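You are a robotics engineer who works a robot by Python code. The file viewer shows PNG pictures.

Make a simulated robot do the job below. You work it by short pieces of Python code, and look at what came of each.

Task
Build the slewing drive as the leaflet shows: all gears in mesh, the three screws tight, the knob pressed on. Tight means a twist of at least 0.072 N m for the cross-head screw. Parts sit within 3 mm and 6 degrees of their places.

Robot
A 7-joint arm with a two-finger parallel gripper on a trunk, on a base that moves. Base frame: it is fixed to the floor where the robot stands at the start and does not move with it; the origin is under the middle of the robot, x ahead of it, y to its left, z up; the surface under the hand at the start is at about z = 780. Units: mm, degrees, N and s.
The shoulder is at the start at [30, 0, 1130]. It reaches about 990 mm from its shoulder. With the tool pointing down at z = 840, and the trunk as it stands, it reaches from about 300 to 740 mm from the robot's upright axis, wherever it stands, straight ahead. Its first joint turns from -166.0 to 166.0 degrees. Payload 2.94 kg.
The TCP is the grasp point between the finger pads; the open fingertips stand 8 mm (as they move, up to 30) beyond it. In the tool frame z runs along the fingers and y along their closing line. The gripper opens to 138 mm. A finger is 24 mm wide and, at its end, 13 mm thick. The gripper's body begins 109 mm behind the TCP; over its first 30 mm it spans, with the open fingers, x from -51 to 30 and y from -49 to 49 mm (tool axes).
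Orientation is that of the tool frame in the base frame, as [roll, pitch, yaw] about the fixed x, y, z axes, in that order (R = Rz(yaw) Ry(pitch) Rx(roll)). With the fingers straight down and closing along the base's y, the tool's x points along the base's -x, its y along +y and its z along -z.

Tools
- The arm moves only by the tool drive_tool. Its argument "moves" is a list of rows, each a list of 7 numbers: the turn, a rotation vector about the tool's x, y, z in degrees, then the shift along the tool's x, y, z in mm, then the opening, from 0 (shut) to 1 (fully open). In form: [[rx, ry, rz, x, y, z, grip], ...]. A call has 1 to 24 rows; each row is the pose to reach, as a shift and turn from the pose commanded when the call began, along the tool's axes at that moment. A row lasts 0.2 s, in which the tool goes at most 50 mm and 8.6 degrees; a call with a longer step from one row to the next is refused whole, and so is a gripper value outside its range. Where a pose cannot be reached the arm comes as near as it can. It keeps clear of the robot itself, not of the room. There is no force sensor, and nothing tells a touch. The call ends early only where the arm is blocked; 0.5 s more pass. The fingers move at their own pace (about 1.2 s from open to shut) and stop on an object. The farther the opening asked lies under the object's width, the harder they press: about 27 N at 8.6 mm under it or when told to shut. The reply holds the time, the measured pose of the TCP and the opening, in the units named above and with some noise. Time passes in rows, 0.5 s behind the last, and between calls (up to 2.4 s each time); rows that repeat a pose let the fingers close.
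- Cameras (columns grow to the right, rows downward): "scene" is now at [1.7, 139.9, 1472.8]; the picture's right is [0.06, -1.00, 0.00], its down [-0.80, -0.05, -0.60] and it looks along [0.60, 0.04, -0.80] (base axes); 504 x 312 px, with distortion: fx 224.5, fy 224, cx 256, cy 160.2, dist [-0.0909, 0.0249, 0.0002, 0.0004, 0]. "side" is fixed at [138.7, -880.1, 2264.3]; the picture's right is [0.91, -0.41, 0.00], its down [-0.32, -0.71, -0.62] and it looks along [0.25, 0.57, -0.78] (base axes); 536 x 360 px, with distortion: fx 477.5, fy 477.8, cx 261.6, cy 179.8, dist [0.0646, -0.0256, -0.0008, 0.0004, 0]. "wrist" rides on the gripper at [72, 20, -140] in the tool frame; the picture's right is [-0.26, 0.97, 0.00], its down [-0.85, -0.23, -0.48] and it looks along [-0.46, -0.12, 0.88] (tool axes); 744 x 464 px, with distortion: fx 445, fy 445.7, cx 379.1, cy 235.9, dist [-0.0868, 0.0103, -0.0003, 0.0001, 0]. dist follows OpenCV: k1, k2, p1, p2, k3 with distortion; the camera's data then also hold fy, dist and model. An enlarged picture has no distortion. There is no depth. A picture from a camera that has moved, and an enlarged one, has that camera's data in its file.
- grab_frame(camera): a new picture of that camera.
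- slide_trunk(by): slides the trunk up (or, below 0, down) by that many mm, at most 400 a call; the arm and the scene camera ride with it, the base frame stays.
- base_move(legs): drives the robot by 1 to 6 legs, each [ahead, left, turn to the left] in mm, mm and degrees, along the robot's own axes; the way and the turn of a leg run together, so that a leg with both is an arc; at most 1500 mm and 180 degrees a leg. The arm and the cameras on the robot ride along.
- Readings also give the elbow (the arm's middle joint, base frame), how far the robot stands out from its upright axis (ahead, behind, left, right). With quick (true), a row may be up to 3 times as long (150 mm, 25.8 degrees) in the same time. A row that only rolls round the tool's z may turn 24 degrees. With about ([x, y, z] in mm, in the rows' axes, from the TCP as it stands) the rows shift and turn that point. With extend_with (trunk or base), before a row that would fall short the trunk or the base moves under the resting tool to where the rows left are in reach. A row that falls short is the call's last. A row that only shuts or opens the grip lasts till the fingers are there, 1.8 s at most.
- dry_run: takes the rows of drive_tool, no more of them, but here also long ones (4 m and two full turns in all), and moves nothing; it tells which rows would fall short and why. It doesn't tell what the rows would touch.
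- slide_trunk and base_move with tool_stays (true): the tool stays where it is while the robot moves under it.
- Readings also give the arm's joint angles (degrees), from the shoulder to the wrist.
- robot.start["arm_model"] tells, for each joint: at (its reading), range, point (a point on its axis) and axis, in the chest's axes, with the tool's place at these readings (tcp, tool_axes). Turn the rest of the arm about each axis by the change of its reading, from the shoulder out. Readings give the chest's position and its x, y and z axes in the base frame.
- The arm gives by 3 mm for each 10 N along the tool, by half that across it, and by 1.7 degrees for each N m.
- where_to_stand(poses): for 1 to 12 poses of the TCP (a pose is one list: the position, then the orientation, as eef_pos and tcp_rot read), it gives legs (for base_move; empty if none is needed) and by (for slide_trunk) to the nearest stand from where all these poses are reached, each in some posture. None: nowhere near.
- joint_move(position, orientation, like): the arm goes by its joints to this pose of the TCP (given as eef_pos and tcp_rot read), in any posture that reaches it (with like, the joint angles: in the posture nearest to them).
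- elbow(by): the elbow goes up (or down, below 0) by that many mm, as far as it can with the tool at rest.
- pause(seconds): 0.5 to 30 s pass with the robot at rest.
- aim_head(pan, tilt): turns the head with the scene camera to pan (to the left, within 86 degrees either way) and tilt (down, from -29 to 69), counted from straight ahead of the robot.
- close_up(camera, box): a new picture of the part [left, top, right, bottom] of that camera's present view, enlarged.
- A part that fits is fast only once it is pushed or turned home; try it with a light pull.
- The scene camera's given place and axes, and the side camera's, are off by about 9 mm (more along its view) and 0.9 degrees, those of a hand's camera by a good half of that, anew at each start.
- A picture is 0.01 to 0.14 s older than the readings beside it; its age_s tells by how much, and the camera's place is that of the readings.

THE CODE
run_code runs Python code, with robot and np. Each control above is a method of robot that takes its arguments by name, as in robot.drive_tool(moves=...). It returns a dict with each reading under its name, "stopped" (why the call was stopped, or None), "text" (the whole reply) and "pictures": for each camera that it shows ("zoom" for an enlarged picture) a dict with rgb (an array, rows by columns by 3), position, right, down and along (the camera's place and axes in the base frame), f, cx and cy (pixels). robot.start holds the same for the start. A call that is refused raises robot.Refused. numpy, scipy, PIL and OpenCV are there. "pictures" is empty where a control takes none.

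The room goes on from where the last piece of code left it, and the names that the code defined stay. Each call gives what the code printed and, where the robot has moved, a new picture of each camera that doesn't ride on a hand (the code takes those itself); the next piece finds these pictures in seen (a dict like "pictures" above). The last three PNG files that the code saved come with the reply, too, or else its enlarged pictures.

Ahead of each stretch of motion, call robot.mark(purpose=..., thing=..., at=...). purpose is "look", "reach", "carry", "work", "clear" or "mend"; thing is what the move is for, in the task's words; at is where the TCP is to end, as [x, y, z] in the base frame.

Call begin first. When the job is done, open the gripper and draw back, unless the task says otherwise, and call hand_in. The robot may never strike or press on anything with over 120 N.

Request:
begin()

```text
The code runs in /workdir/runs/start0.
t: 0.0
eef_pos: [373.7, 217.9, 1084.8]
tcp_rot: [180.0, 0.0, 180.0]
grip_width: 137.9
joint angles: [-42.8, 7.2, -11.5, 109.4, 1.6, 63.5, 30.7]
elbow: [91.2, 46.7, 1483.8]
trunk travel left (down, up): [-350.0, 104.0]
robot x, y, heading: [4.1, -2.0, 0.3]
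stands out: [425.0, 283.0, 310.0, 283.0]
chest position: [-0.3, 0.3, 1129.8]
chest axes: [[1.0, 0.0, 0.0], [0.0, 1.0, 0.0], [0.0, 0.0, 1.0]]
head pan, tilt: [3.4, 53.0]
at 0 s; pictures: scene, side
```

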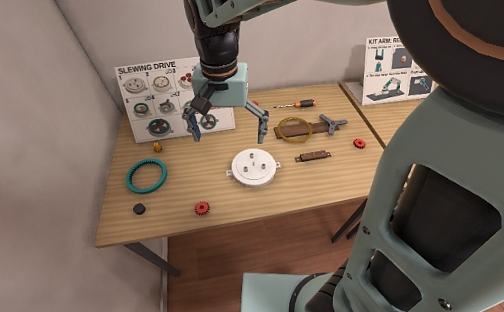

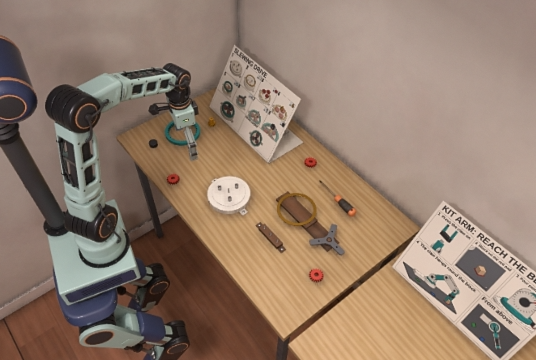

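```python
print(robot.start.keys())
print(robot.start['arm_model'])
from PIL import Image
def save(p,name,scale=1):
    im=Image.fromarray(p['rgb'] if isinstance(p,dict) else p)
    if scale!=1: im=im.resize((int(im.width*scale),int(im.height*scale)),Image.LANCZOS)
    im.save(name)
r=robot.close_up(camera='side',box=[200,40,310,170]); print(r['text']); save(r['pictures']['zoom'],'a.png')
r=robot.close_up(camera='scene',box=[110,55,240,145]); save(r['pictures']['zoom'],'b.png')
r=robot.grab_frame(camera='wrist'); save(r['pictures']['wrist'],'c.png'); print({k:v for k,v in r['pictures']['wrist'].items() if k!='rgb'})
```

```text
dict_keys(['stopped', 'text', 't', 'eef_pos', 'tcp_rot', 'grip_width', 'joint angles', 'elbow', 'trunk travel left (down, up)', 'robot x, y, heading', 'stands out', 'chest position', 'chest axes', 'head pan, tilt', 'pictures', 'arm_model'])
{'at': [-42.83, 7.23, -11.53, 109.44, 1.61, 63.49, 30.68], 'range': [[-164.0, 164.0], [-84.0, 118.0], [-147.0, 147.0], [2.0, 147.0], [-164.0, 164.0], [-115.0, 115.0], [-172.0, 172.0]], 'point': [[30.0, 0.0, -140.0], [30.0, 0.0, 0.0], [40.0, 9.2, 107.1], [92.2, 48.4, 352.9], [191.1, 108.1, 333.5], [374.2, 216.8, 227.3], [374.2, 216.8, 157.3]], 'axis': [[0.0, 0.0, -1.0], [-0.6798, 0.7334, 0.0], [0.0923, 0.0855, 0.9921], [-0.5208, 0.8533, -0.0251], [0.7696, 0.4565, -0.4464], [-0.5102, 0.8601, 0.0001], [-0.0001, 0.0, -1.0]], 'slides': [False, False, False, False, False, False, False], 'tcp': [374.2, 216.8, -44.7], 'tool_axes': [[-1.0, 0.0001, 0.0001], [0.0001, 1.0, 0.0], [-0.0001, 0.0, -1.0]]}
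2.77 times; it has an f, cx and cy of its own
{'position': array([ 301.9,  236.2, 1224.2]), 'right': array([2.619e-01, 9.652e-01, 5.000e-04]), 'down': array([ 0.849 , -0.2306,  0.4754]), 'along': array([ 0.459 , -0.1241, -0.8798]), 'f': 445.0, 'cx': 379.1, 'cy': 235.9, 'fy': 445.7, 'dist': array([-0.0868,  0.0103, -0.0003,  0.0001,  0.    ]), 'model': 'radial', 'age_s': 0.037}
at 0 s; pictures: a.png, b.png, c.png
```

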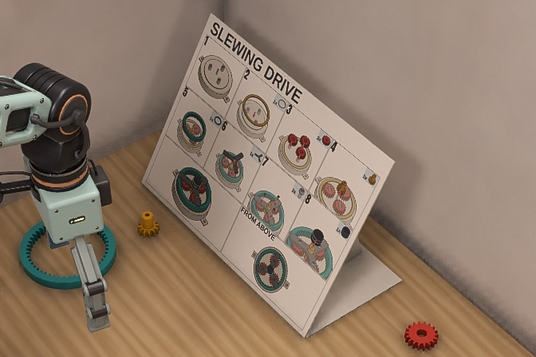

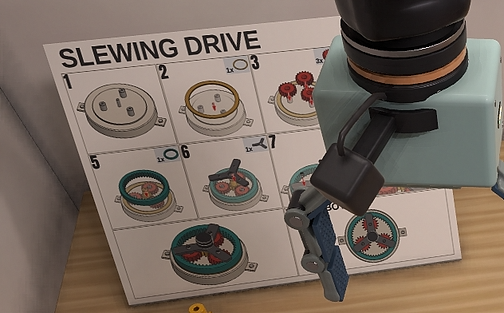

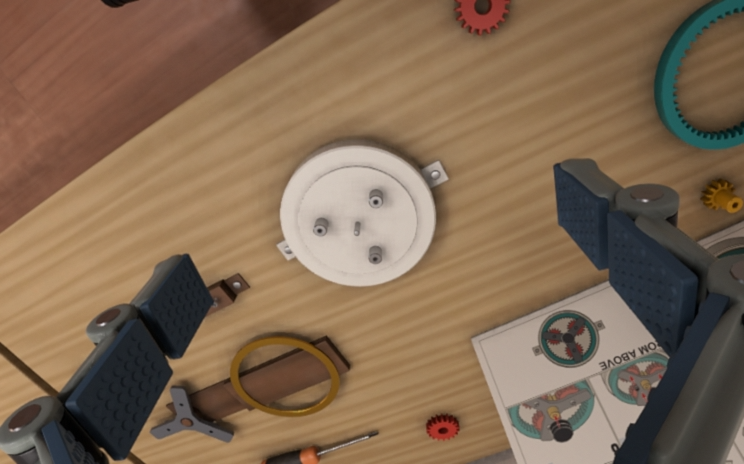

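```python
def cu(cam,box,name=None,scale=1):
    r=robot.close_up(camera=cam,box=box); p=r['pictures']['zoom']
    if name: save(p,name,scale)
    return p
p=cu('scene',[118,68,202,120],'a.png',2)
p=cu('scene',[130,100,214,152],'b.png',2)
p=cu('side',[230,72,320,132],'c.png',2)
```

```text
at 0 s; pictures: a.png, b.png, c.png
```

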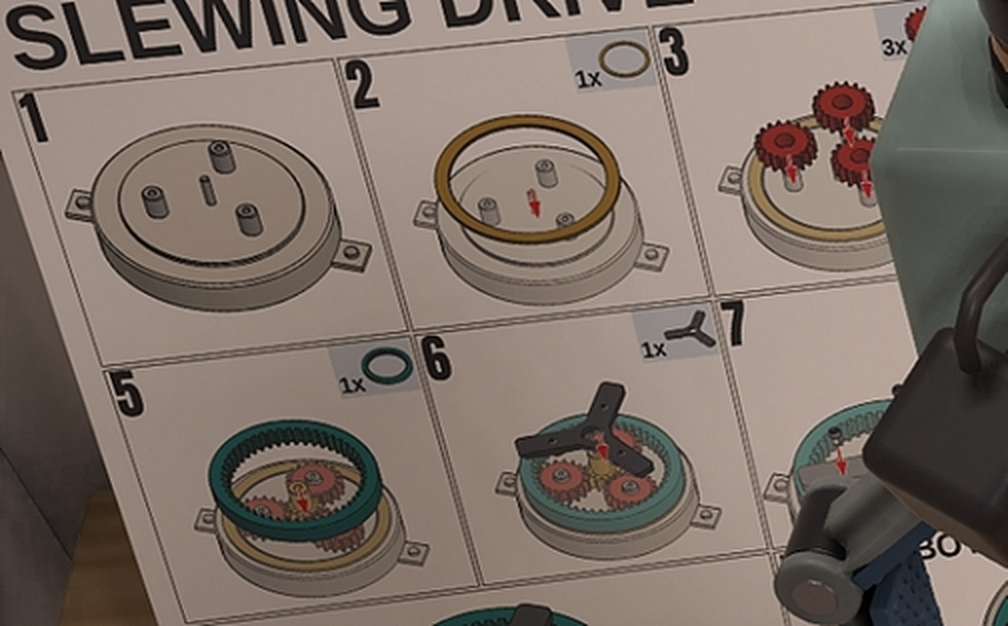

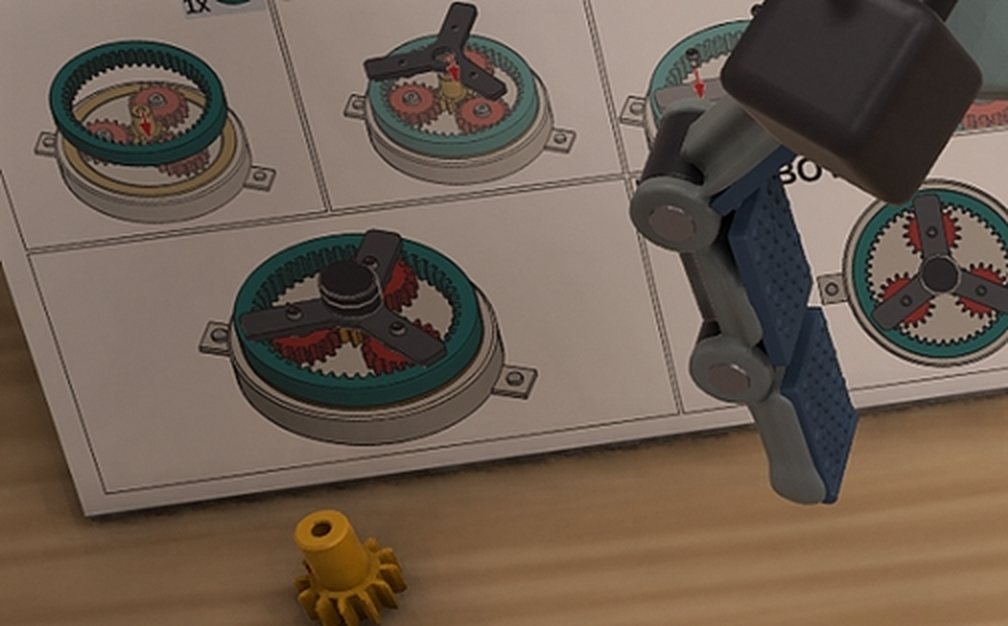

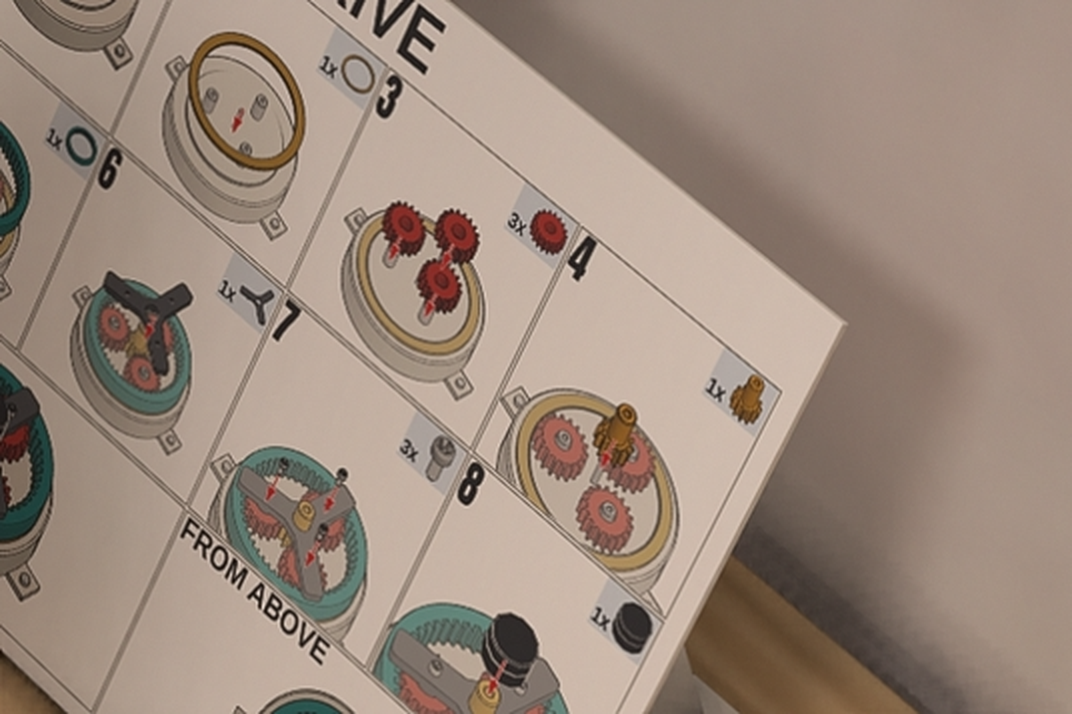

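```python
p=cu('scene',[268,110,352,170],'a.png',2)
p=cu('side',[250,180,350,260],'b.png',2)
p=cu('scene',[215,140,299,192],'c.png',2)
```

```text
at 0 s; pictures: a.png, b.png, c.png
```

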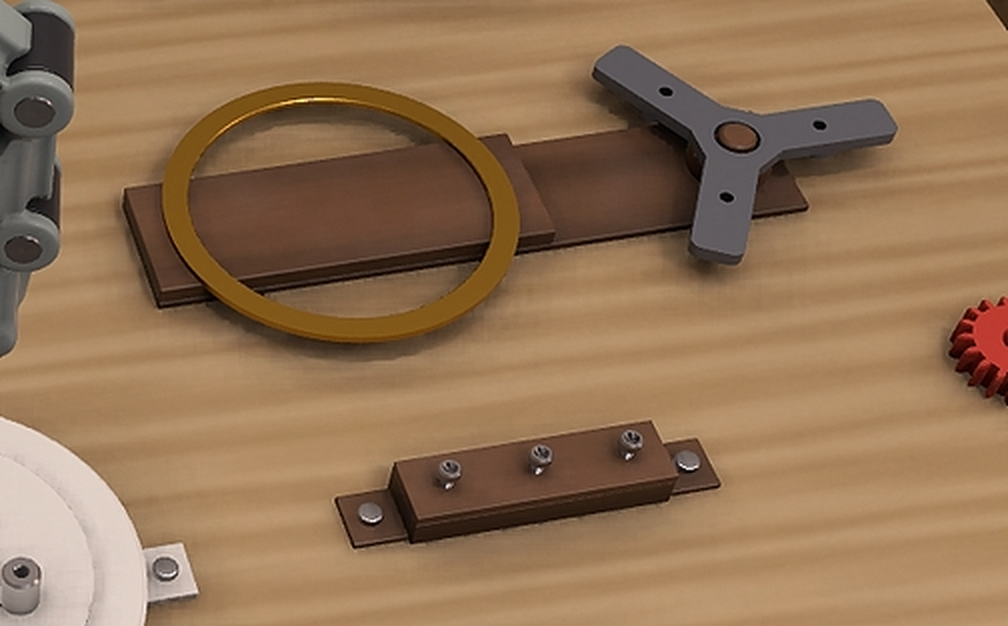

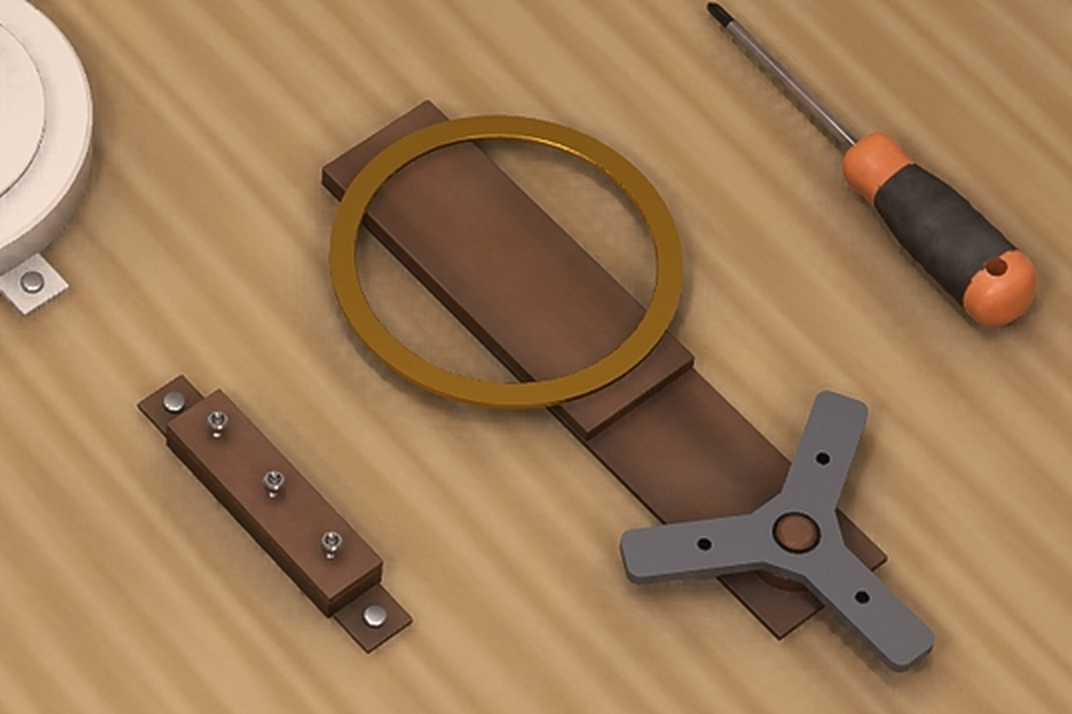

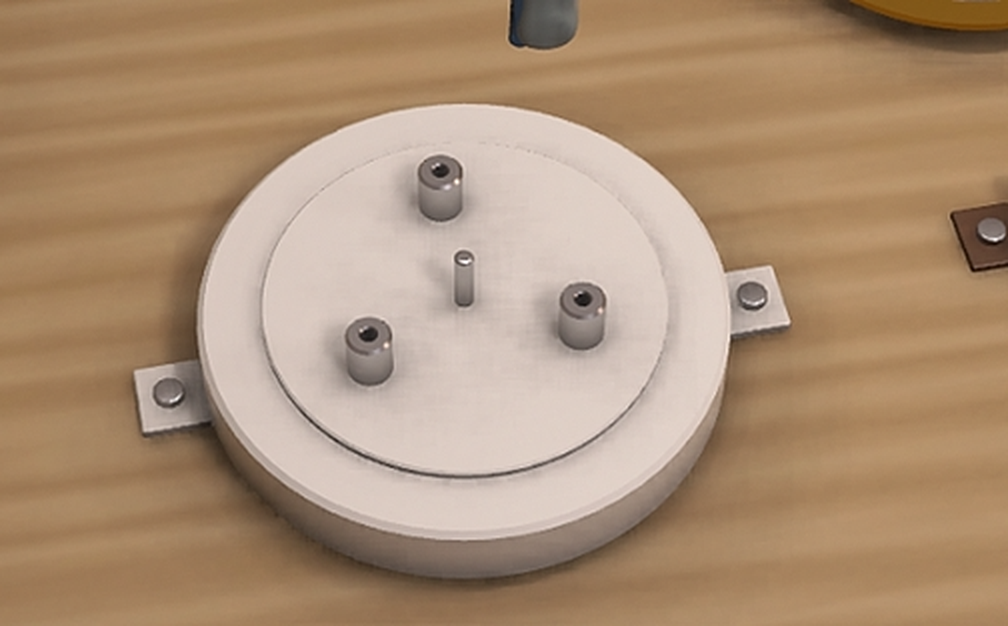

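```python
p=cu('wrist',[270,130,460,300],'a.png',1.5)
p=cu('wrist',[140,260,400,464],'b.png',1.5)
p=cu('wrist',[490,290,700,464],'c.png',1.5)
```

```text
at 0 s; pictures: a.png, b.png, c.png
```

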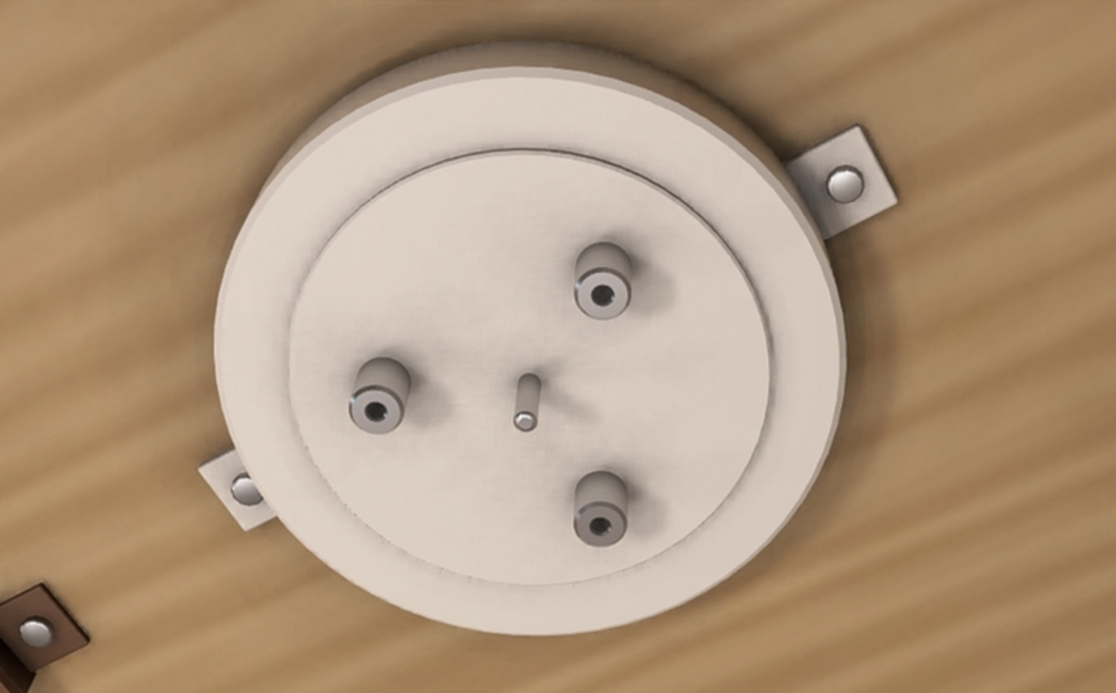

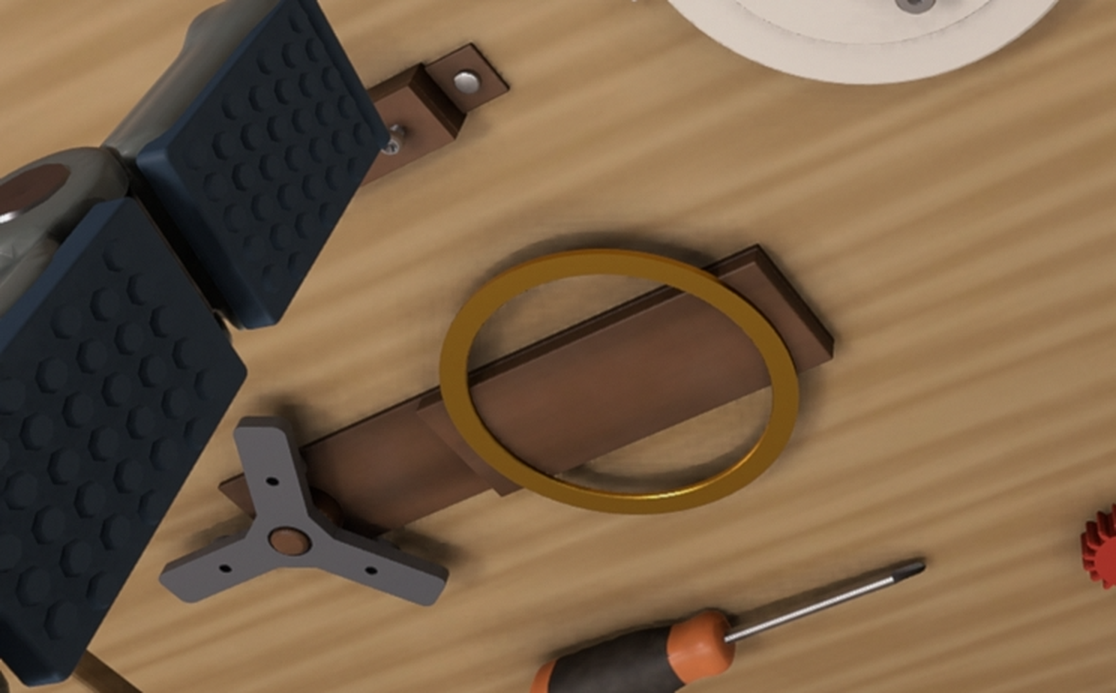

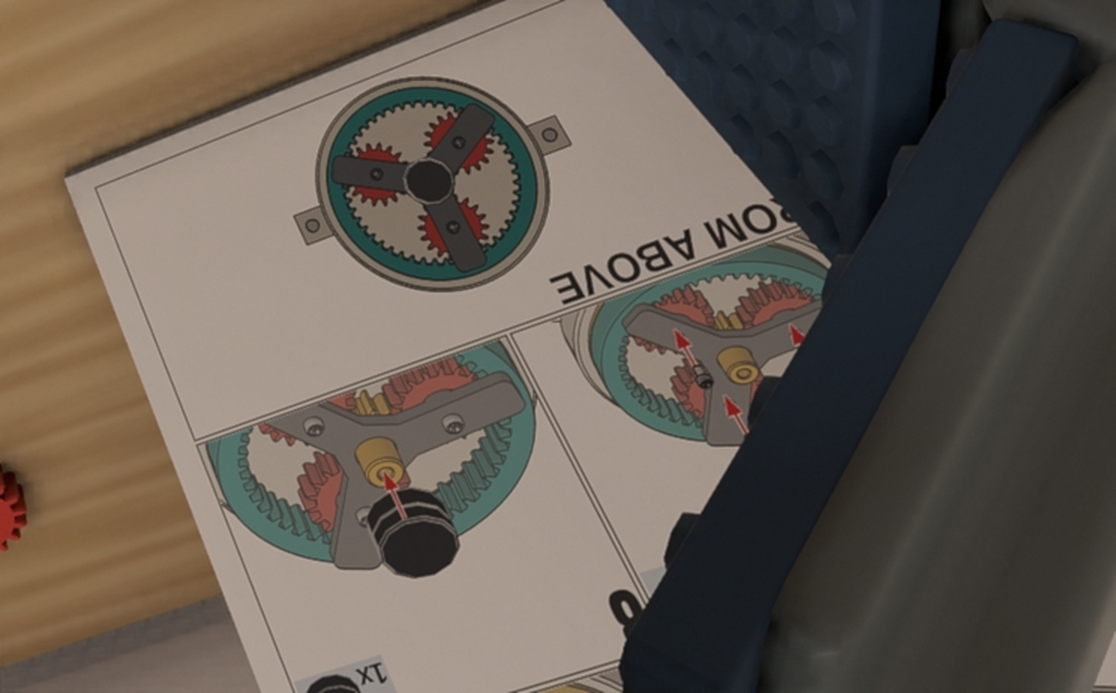

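```python
p=cu('scene',[115,135,199,200],'a.png',2)
p=cu('scene',[125,180,215,230],'b.png',2)
p=cu('side',[135,110,225,190],'c.png',2)
```

```text
at 0 s; pictures: a.png, b.png, c.png
```

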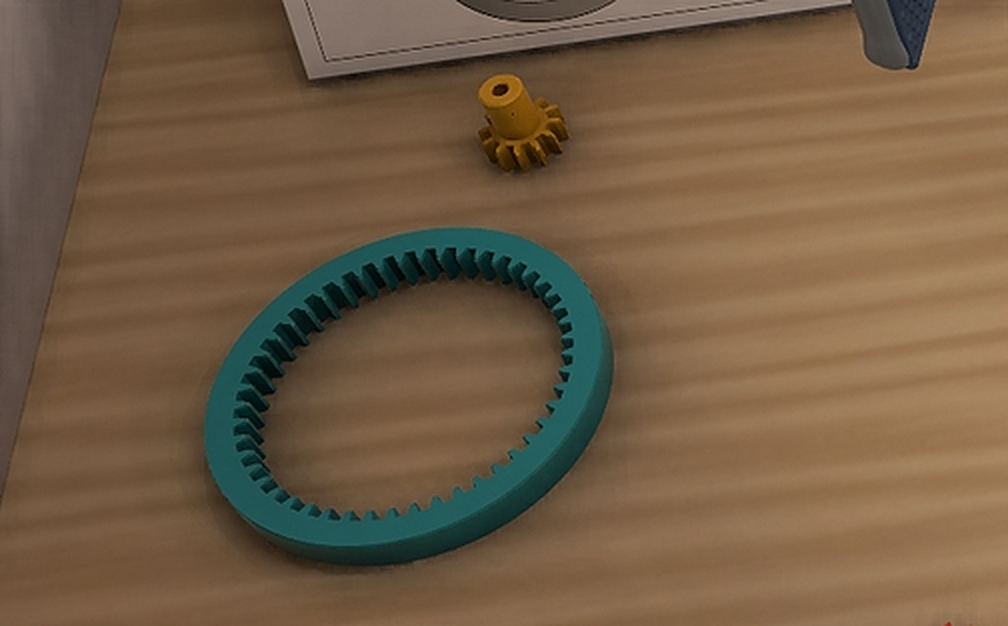

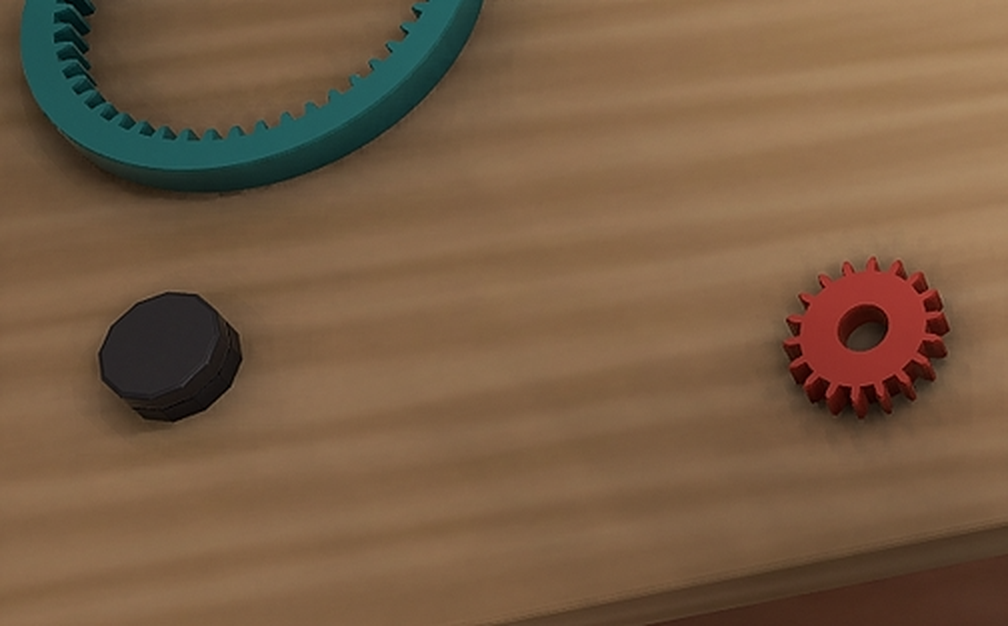

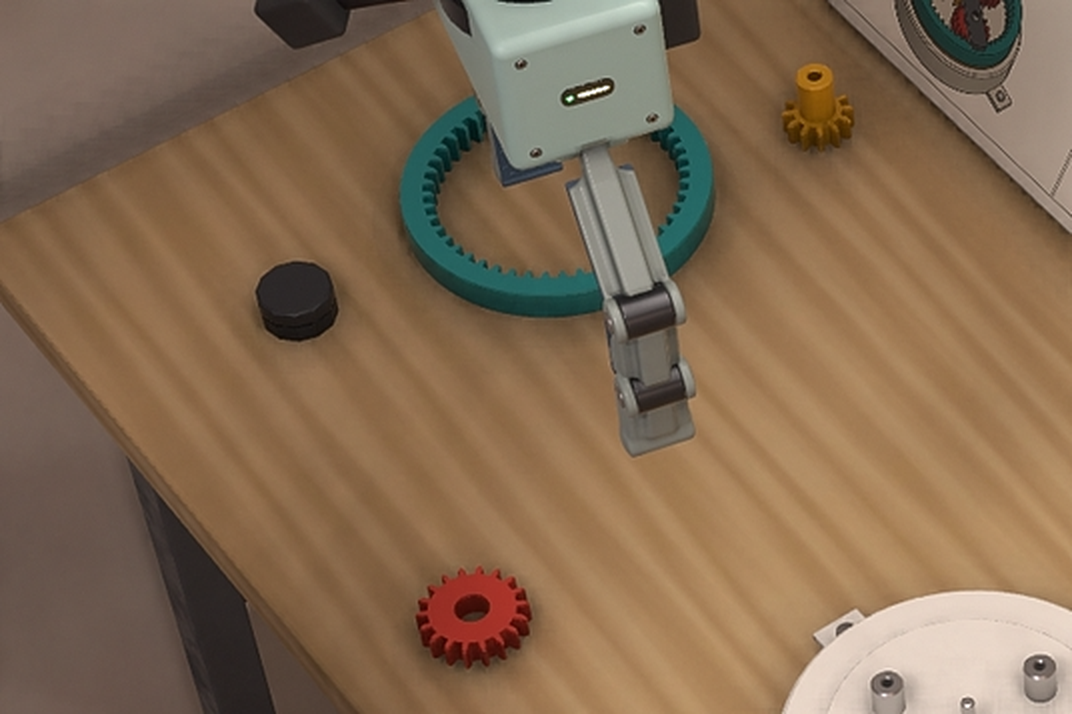

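```python
import cv2, pickle, time
from scipy.spatial.transform import Rotation as Rot, Slerp
from scipy.optimize import least_squares
from scipy import ndimage as ndi
from PIL import ImageDraw
np.set_printoptions(precision=2,suppress=True,linewidth=160)
r=robot.close_up(camera='wrist',box=[296,175,420,252])
print(r.keys()); print({k:v for k,v in r['pictures']['zoom'].items() if k!='rgb'}, r['pictures']['zoom']['rgb'].shape); print(r['text'])
r=robot.grab_frame(camera='wrist'); print(r.keys(), r['text'])
for i in range(5):
    r=robot.grab_frame(camera='wrist'); p=r['pictures']['wrist']; print(p['position'],p['along'].tolist(),p['right'].tolist(),p['age_s'])
for c in ['scene','side']:
    print({k:(v.tolist() if hasattr(v,'tolist') else v) for k,v in robot.start['pictures'][c].items() if k!='rgb'})
r=robot.dry_run(moves=[[0,0,0,0,0,10,1]]); print(r)
```

```text
dict_keys(['stopped', 'text', '5.98 times; it has an f, cx and cy of its own', 'pictures'])
{'position': array([ 301.9,  236.2, 1224.2]), 'right': array([0.26, 0.97, 0.  ]), 'down': array([ 0.85, -0.23,  0.48]), 'along': array([ 0.46, -0.12, -0.88]), 'f': 2658.9, 'cx': 499.0, 'cy': 365.2, 'age_s': 0.037} (462, 744, 3)
5.98 times; it has an f, cx and cy of its own
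dict_keys(['stopped', 'text', 'taken', 'pictures']) taken
[ 301.9  236.2 1224.2] [0.459, -0.1241, -0.8798] [0.2619, 0.9652, 0.0005] 0.037
[ 301.9  236.2 1224.2] [0.459, -0.1241, -0.8798] [0.2619, 0.9652, 0.0005] 0.037
[ 301.9  236.2 1224.2] [0.459, -0.1241, -0.8798] [0.2619, 0.9652, 0.0005] 0.037
[ 301.9  236.2 1224.2] [0.459, -0.1241, -0.8798] [0.2619, 0.9652, 0.0005] 0.037
[ 301.9  236.2 1224.2] [0.459, -0.1241, -0.8798] [0.2619, 0.9652, 0.0005] 0.037
{'position': [1.7, 139.9, 1472.8], 'right': [0.06, -0.9982, 0.0], 'down': [-0.7967, -0.0479, -0.6025], 'along': [0.6014, 0.0362, -0.7981], 'f': 224.5, 'cx': 256.0, 'cy': 160.2, 'fy': 224.0, 'dist': [-0.0909, 0.0249, 0.0002, 0.0004, 0.0], 'model': 'radial', 'age_s': 0.044}
{'position': [138.7, -880.1, 2264.3], 'right': [0.9132, -0.4076, 0.0], 'down': [-0.3185, -0.7136, -0.624], 'along': [0.2543, 0.5698, -0.7815], 'f': 477.5, 'cx': 261.6, 'cy': 179.8, 'fy': 477.8, 'dist': [0.0646, -0.0256, -0.0008, 0.0004, 0.0], 'model': 'radial', 'age_s': 0.045}
{'stopped': None, 'text': 'every row is in reach', 'every row is in reach': '', 'pictures': {}}
at 0 s; pictures: scene, side, 017_zoom.png
```

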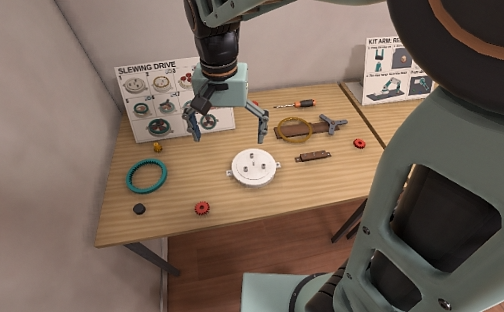

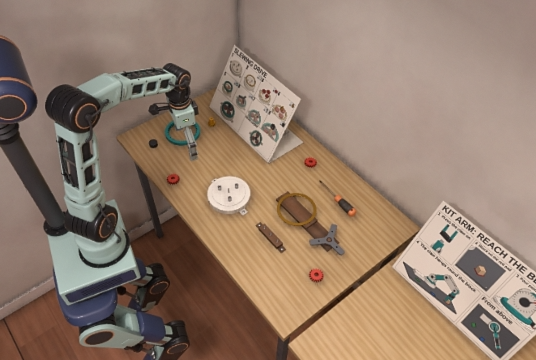

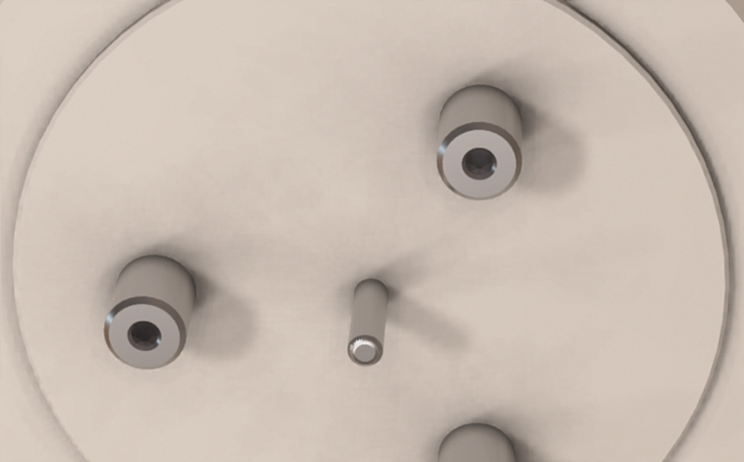

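```python
def Rof(p):
    M=np.c_[p['right'],p['down'],p['along']]; U,_,Vt=np.linalg.svd(M); return U@Vt
V0={}
def reg(name,cam,box,scale):
    p=cu(cam,box); p['cam']=cam; p['scale']=scale; V0[name]=p; return p
reg('s1','scene',[215,140,299,192],2); reg('w1','wrist',[270,130,460,300],1.5); reg('d1','side',[250,180,350,260],2)
reg('s2','scene',[268,110,352,170],2); reg('w2','wrist',[140,260,400,464],1.5); reg('d2','side',[135,110,225,190],2)
reg('s3','scene',[115,135,199,200],2); reg('s4','scene',[125,180,215,230],2)
obs0={'s1':dict(pA=(440,170),pB=(368,333),pC=(582,298),pin=(464,258),bL=(169,391),bR=(752,294)),
'w1':dict(pB=(602,295),pC=(376,411),pA=(599,526),pin=(525,421),bL=(845,185)),
'd1':dict(bR=(32,281),rL=(174,401),rR=(375,616),s1=(217,420),s2=(274,481),s3=(332,541),c1=(704,544),c2=(823,458),c3=(862,597),peg=(797,532),tip=(709,5)),
's2':dict(rL=(371,513),rR=(687,460),s1=(449,467),s2=(541,454),s3=(632,438),c2=(666,91),c3=(820,125),c1=(726,197),peg=(737,136)),
'w2':dict(rL=(466,82),c1=(272,481),c3=(225,568),c2=(371,570),peg=(290,542),tip=(925,565)),
'd2':dict(pB=(887,682),pA=(1040,662),pin=(967,703),P1=(472,606),knob=(295,289),sun=(815,75)),
's3':dict(sun=(500,89)),'s4':dict(knob=(161,346),P1=(863,327))}
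reg('w3','wrist',[400,380,524,457],1);reg('w4','wrist',[420,0,544,77],1);reg('w5','wrist',[620,150,744,227],1)
reg('d3','side',[285,150,375,225],1);reg('d4','side',[270,235,360,295],1);reg('s5','scene',[245,80,329,132],1);reg('s6','scene',[310,110,394,162],1)
def mosaic(ims,cols,name):
    ims=[i['rgb'] if isinstance(i,dict) else i for i in ims]
    h=max(i.shape[0] for i in ims); w=max(i.shape[1] for i in ims); rows=(len(ims)+cols-1)//cols
    M=np.zeros((rows*h,cols*w,3),np.uint8)
    for k,i in enumerate(ims): M[(k//cols)*h:(k//cols)*h+i.shape[0],(k%cols)*w:(k%cols)*w+i.shape[1]]=i
    Image.fromarray(M).save(name); return w,h
print(mosaic([V0['w3'],V0['w4'],V0['w5']],2,'a.png')); print(mosaic([V0[k] for k in ['d3','d4','s5','s6']],2,'b.png'))
```

```text
(744, 462)
(536, 357)
at 0 s; pictures: a.png, b.png
```

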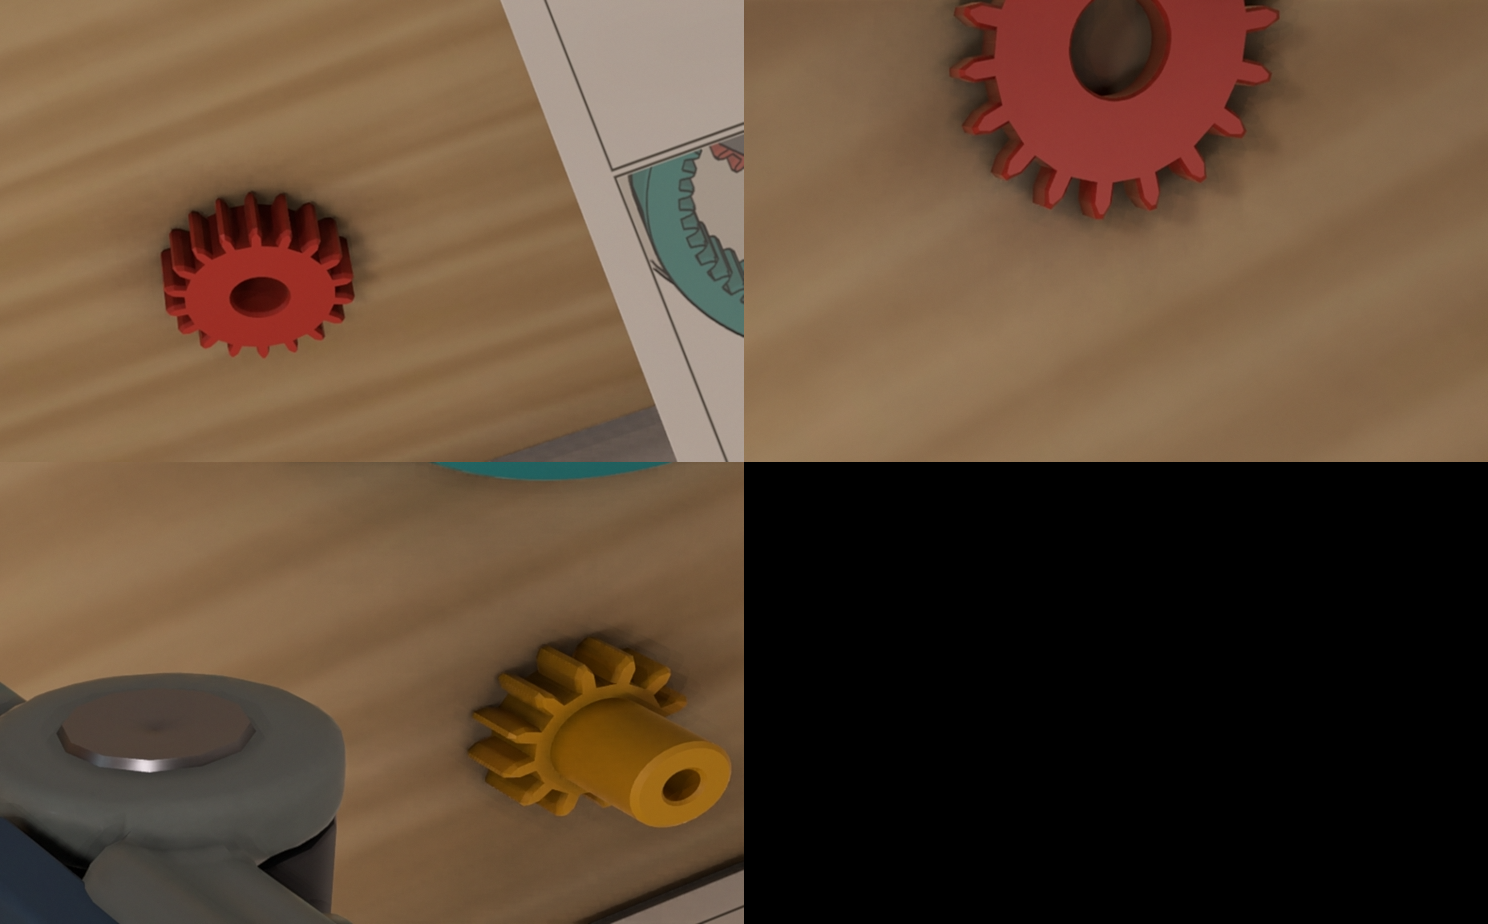

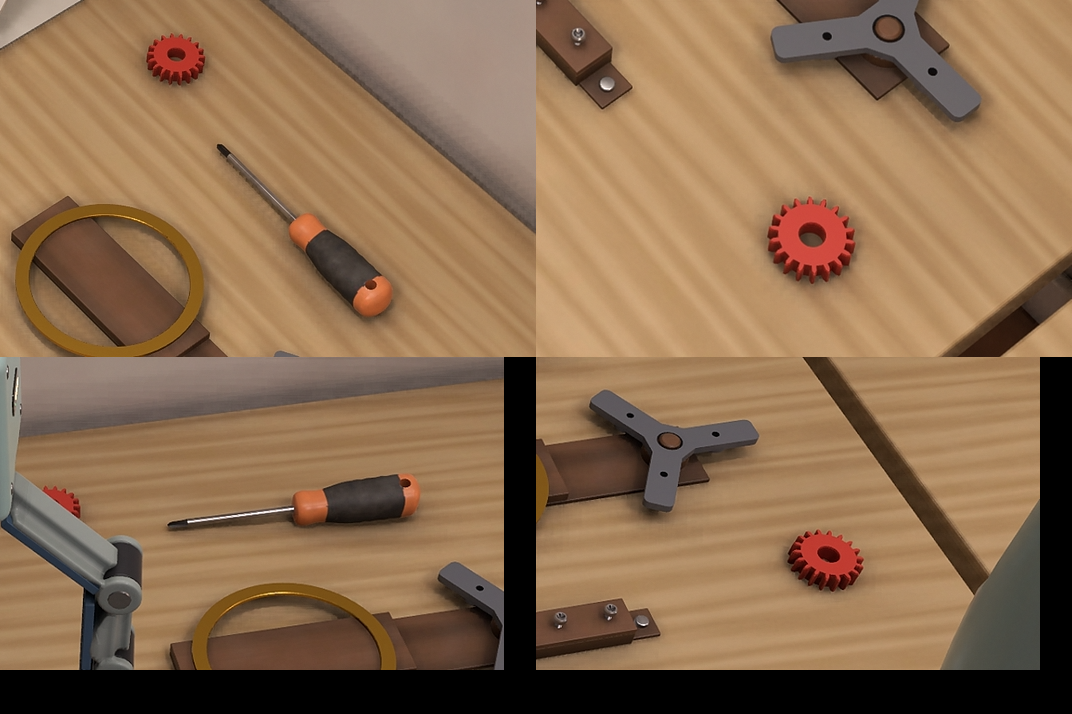

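```python
obs0['w3']=dict(P3=(260,297)); obs0['w4']=dict(P1=(1120-744,44)); obs0['w5']=dict(sun=(682,785-462))
obs0['d3']=dict(P3=(176,53.5),hang=(371,285)); obs0['d4']=dict(P2=(812-536,234.5)); obs0['s5']=dict(tip=(167,526-357),hang=(406,482-357)); obs0['s6']=dict(P2=(828-536,554-357))
names=sorted({k for o in obs0.values() for k in o})
def camp(p,d):
    R=Rof(p)@Rot.from_rotvec(np.radians(d[3:6])).as_matrix(); return p['position']+Rof(p)@d[:3],R
def projd(p,d,X):
    c,R=camp(p,d); q=(np.asarray(X,float)-c)@R
    return np.stack([p['f']*q[...,0]/q[...,2]+p['cx'],p['f']*q[...,1]/q[...,2]+p['cy']],-1)
def backz(p,d,uv,z):
    c,R=camp(p,d); uv=np.asarray(uv,float); r=np.stack([(uv[...,0]-p['cx'])/p['f'],(uv[...,1]-p['cy'])/p['f'],np.ones(uv.shape[:-1])],-1)@R.T
    return c+r*((z-c[2])/r[...,2])[...,None]
X0=[]
for n in names:
    for v,o in obs0.items():
        if n in o: X0.append(backz(V0[v],np.zeros(6),(np.array(o[n])+.5)/V0[v]['scale']-.5,800)); break
ci={'scene':0,'side':1,'wrist':2}
def res(x):
    D=x[:18].reshape(3,6); X=x[18:].reshape(-1,3); out=[]
    for v,o in obs0.items():
        p=V0[v]
        for n,uv in o.items():
            out+=list((projd(p,D[ci[p['cam']]],X[names.index(n)])-((np.array(uv)+.5)/p['scale']-.5))/0.6)
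    for k,s in enumerate([1,1,.55]): out+=list(D[k]/(s*np.array([5,5,8,.55,.55,.55])))
    Z=lambda n:X[names.index(n),2]
    for g in [['pA','pB','pC'],['P1','P2','P3'],['bL','bR'],['rL','rR'],['s1','s2','s3'],['c1','c2','c3']]:
        out+=[(Z(a)-Z(g[0]))/0.1 for a in g[1:]]
    return np.array(out)
s=least_squares(res,np.r_[np.zeros(18),np.ravel(X0)])
D=s.x[:18].reshape(3,6); P=dict(zip(names,s.x[18:].reshape(-1,3)))
print(D, s.cost, len(s.fun)-len(s.x), np.abs(s.fun).max())
for n in names: print(n,P[n])
for n in 'pA','pB','pC': d=P[n]-P['pin']; print(n,np.hypot(*d[:2]),np.degrees(np.arctan2(d[1],d[0])))
for n in 'c1','c2','c3': d=P[n]-P['peg']; print(n,np.hypot(*d[:2]),np.degrees(np.arctan2(d[1],d[0])))
```

```text
[[  5.93 -10.16   4.05  -0.08   0.87   0.52]
 [  1.93   1.91   0.15  -0.15   0.72  -0.26]
 [  1.35  -3.76  -2.01   0.19  -0.32  -0.28]] 15.864080816633122 54 2.0463649080680097
P1 [322.75 323.74 792.45]
P2 [ 638.99 -273.66  792.45]
P3 [859.08 182.07 792.46]
bL [470.   250.23 785.34]
bR [515.64  69.35 785.34]
c1 [ 706.56 -164.96  800.05]
c2 [ 769.88 -149.06  800.05]
c3 [ 752.03 -211.77  800.05]
hang [ 877.13 -103.01  812.25]
knob [305.09 535.69 795.32]
pA [529.25 169.12 825.83]
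pB [466.57 186.88 825.82]
pC [482.47 124.   825.83]
peg [ 743.24 -175.22  800.32]
pin [492.94 159.88 829.37]
rL [545.61  -9.12 784.64]
rR [ 577.31 -133.47  784.63]
s1 [552.85 -35.81 804.53]
s2 [561.37 -71.23 804.52]
s3 [ 570.66 -106.27  804.54]
sun [570.42 552.63 814.92]
tip [847.76  85.99 784.37]
pA 37.46597359594517 14.26603666954803
pB 37.74233318011891 134.32768244443022
pC 37.380105810224485 -106.26604119619995
c1 38.09514254898339 164.36657455435932
c2 37.33499232079714 44.49641659728681
c3 37.588446954471806 -76.48843407270691
at 0 s; pictures: none, as the robot has not moved
```

```python
def dof(p): return p['d'] if 'd' in p else D[ci[p['cam']]]
def proj(p,X): return projd(p,dof(p),X)
def back(p,uv,z): return backz(p,dof(p),uv,z)
def circ(c,r,n=90,a0=0,a1=360):
    a=np.radians(np.linspace(a0,a1,n,endpoint=(a1-a0)<360)); return np.c_[c[0]+r*np.cos(a),c[1]+r*np.sin(a),np.full(n,c[2])]
def overlay(p,curves=(),pts=(),scale=1,crop=None):
    im=cv2.resize(p['rgb'],None,fx=scale,fy=scale,interpolation=cv2.INTER_CUBIC) if scale!=1 else p['rgb'].copy()
    im=np.ascontiguousarray(im)
    cols=[(0,255,0),(0,255,255),(255,0,255),(255,255,0),(80,160,255)]
    for k,c in enumerate(curves):
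        uv=(proj(p,c)+.5)*scale-.5
        for q in uv:
            if np.all(np.abs(q)<1e4): cv2.circle(im,(int(round(q[0]*16)),int(round(q[1]*16))),12,cols[k%5],-1,cv2.LINE_AA,4)
    for X in pts:
        q=(proj(p,X)+.5)*scale-.5; cv2.drawMarker(im,(int(round(q[0])),int(round(q[1]))),(0,255,0),cv2.MARKER_CROSS,9,1)
    return im
def ortho(p,c,z,half,res=0.1):
    # picture of plane z: up=+x, left=+y
    n=int(2*half/res); g=(np.arange(n)-(n-1)/2)*res
    X=np.stack([c[0]-g[:,None]+0*g[None,:],c[1]-g[None,:]+0*g[:,None],np.full((n,n),z)],-1)
    uv=proj(p,X).astype(np.float32); return cv2.remap(p['rgb'],uv[...,0],uv[...,1],cv2.INTER_CUBIC)
def fitcircle_pts(items,x0):
    # items: list of (pic,[uv...]); fits cx,cy,z,r
    def f(x):
        o=[]
        for p,uv in items:
            B=back(p,(np.array(uv,float)+.5)/p.get('scale',1)-.5,x[2]); o+=list(np.hypot(B[:,0]-x[0],B[:,1]-x[1])-x[3])
        return o
    s=least_squares(f,x0); return s.x,np.std(s.fun)
def contour(p,mask,which):
    cs,h=cv2.findContours(mask.astype(np.uint8),cv2.RETR_CCOMP,cv2.CHAIN_APPROX_NONE)
    cs=sorted(cs,key=lambda c:-cv2.contourArea(c)); return cs[which][:,0,:].astype(float)
def edges(p,C,N,w,sign=None,sig=1.0,chan=None):
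    # search along the projected 3D directions N (unit) by +-w mm; returns the 3D offsets t and strengths
    t=np.linspace(-w,w,81); X=C[:,None,:]+N[:,None,:]*t[None,:,None]; uv=proj(p,X).astype(np.float32)
    im=cv2.GaussianBlur(p['rgb'].astype(np.float32),(0,0),sig)
    if chan is not None: im=chan(im)[...,None].astype(np.float32)
    S=np.stack([ndi.map_coordinates(im[...,k],[uv[...,1],uv[...,0]],order=3,mode='nearest') for k in range(im.shape[2])],-1)
    G=np.gradient(S,axis=1); g=np.linalg.norm(G,axis=-1) if sign is None else sign*G.sum(-1)
    k=np.clip(g[:,1:-1].argmax(1)+1,1,79); i=np.arange(len(C)); a,b,c=g[i,k-1],g[i,k],g[i,k+1]
    off=np.clip(0.5*(a-c)/np.where(np.abs(a-2*b+c)<1e-9,-1e-9,a-2*b+c),-1,1); tt=t[k]+off*(t[1]-t[0])
    H,W=p['rgb'].shape[:2]; ok=(uv[...,0].min(1)>1)&(uv[...,0].max(1)<W-2)&(uv[...,1].min(1)>1)&(uv[...,1].max(1)<H-2)&(k>1)&(k<79)
    return proj(p,C+N*tt[:,None]),b,ok
def circ_edges(p,x,w,side='all',n=120,arc=None,**kw):
    C=circ(x[:3],x[3],n) if arc is None else circ(x[:3],x[3],n,*arc); N=C-np.array(x[:3]); N/=np.linalg.norm(N,axis=1)[:,None]
    uv,b,ok=edges(p,C,N,w,**kw); cpos=camp(p,dof(p))[0]; f=((cpos-C)*N).sum(1)/np.linalg.norm((cpos-C)[:,:2],axis=1)
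    if side=='far': ok&=f<0.0
    if side=='near': ok&=f>0.0
    return uv[ok]
def fitc(ps,x0,ws=(3,1.2),side='all',fix=(),**kw):
    x=np.array(x0,float); free=[i for i in range(4) if i not in fix]
    for w in ws:
        E=[(p,circ_edges(p,x,w,side,**kw)) for p in ps]
        def f(y):
            xx=x.copy(); xx[free]=y; o=[]
            for p,uv in E:
                B=back(p,uv,xx[2]); o+=list(np.hypot(B[:,0]-xx[0],B[:,1]-xx[1])-xx[3])
            return np.array(o)
        s=least_squares(f,x[free],loss='cauchy',f_scale=w/8); x[free]=s.x
    return x,np.median(np.abs(s.fun)),len(s.fun)
print(fitcircle_pts([(V0['s2'],[(163,195),(520,230),(320,82),(220,110),(450,115)]),(V0['d1'],[(331,255),(683,265),(505,115),(600,140),(400,148)]),(V0['w2'],[(440,375),(799,392),(645,514),(750,480),(500,470)])],[680,-20,792,72]))
print(fitcircle_pts([(V0['s2'],[(189,195),(494,225),(355,317),(240,280)]),(V0['d1'],[(356,255),(657,262),(510,385)]),(V0['w2'],[(467,378),(772,390),(610,274)])],[680,-20,792,62]))
print('base',fitc([V0['s1'],V0['w1']],[493,160,803,80],side='far'))
print('ring',fitcircle_pts([(V0['s3'],[(205,420),(455,227),(300,275),(560,262),(350,546),(520,470),(604,350)]),(V0['d2'],[(401,190),(714,180),(560,292),(430,125),(450,265),(690,118)])],[440,560,795,72]))
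print('base',fitcircle_pts([(V0['s1'],[(464,103),(300,151),(630,151),(464,530)]),(V0['w1'],[(214,345),(540,635),(525,77),(700,586),(330,553)])],[493,160,803,80]))
print('disc',fitcircle_pts([(V0['s1'],[(263,305),(667,305),(464,471),(464,141)]),(V0['w1'],[(289,365),(769,372),(525,154),(530,585)])],[493,160,803,60]))
```

```text
(array([701.15,  -5.91, 793.39,  74.03]), np.float64(0.942372438457574))
(array([700.3 ,  -5.62, 793.64,  63.18]), np.float64(0.40340669206884583))
base (array([492.81, 159.87, 803.48,  82.18]), np.float64(0.07421872341517144), 143)
ring (array([439.87, 555.79, 794.94,  73.47]), np.float64(1.3382877821648547))
base (array([491.39, 160.09, 807.56,  79.85]), np.float64(1.0584923141619897))
disc (array([493.54, 159.66, 807.53,  62.15]), np.float64(0.15266461818062485))
at 0 s; pictures: none, as the robot has not moved
```

```python
yel=lambda im:(im[...,0]+im[...,1]*0.5-2.2*im[...,2])
W=[V0['s2'],V0['d1'],V0['w2']]
wo=fitc(W,[700.5,-5.8,793.5,73.5],side='far',chan=yel,sign=-1,ws=(2,1)); wi=fitc(W,[700.5,-5.8,793.5,63],side='near',chan=yel,sign=1,ws=(2,1))
print('washer out',wo,'in',wi)
teal=lambda im:(im[...,1]+im[...,2]-2*im[...,0])
reg('w6','wrist',[600,0,744,160],1)
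ro=fitc([V0['s3'],V0['d2'],V0['w6']],[440,556,795,73],side='far',chan=teal,sign=-1,ws=(3,1.5,1)); print('ring',ro)
di=fitc([V0['s1'],V0['w1']],[493,160,807.5,62.2],side='far',ws=(1.5,1)); print('disc',di)
mosaic([overlay(V0['s2'],[circ(wo[0][:3],wo[0][3]),circ(wi[0][:3],wi[0][3])],scale=1.4),overlay(V0['w2'],[circ(wo[0][:3],wo[0][3]),circ(wi[0][:3],wi[0][3])]),overlay(V0['s3'],[circ(ro[0][:3],ro[0][3]),circ([*ro[0][:2],780],ro[0][3])],scale=1.4),overlay(V0['s1'],[circ(di[0][:3],di[0][3]),circ([492.8,159.9,803.5],82.2),circ([492.8,159.9,780],82.2)],scale=1.4)],2,'a.png')
```

```text
washer out (array([699.72,  -5.19, 794.66,  74.07]), np.float64(0.10902770448936394), 193) in (array([699.74,  -5.  , 794.1 ,  63.19]), np.float64(0.10390699169639106), 169)
ring (array([438.54, 554.13, 796.09,  73.67]), np.float64(0.09668545863573286), 127)
disc (array([493.23, 159.64, 807.1 ,  62.16]), np.float64(0.07010326686710755), 136)
at 0 s; pictures: a.png
```

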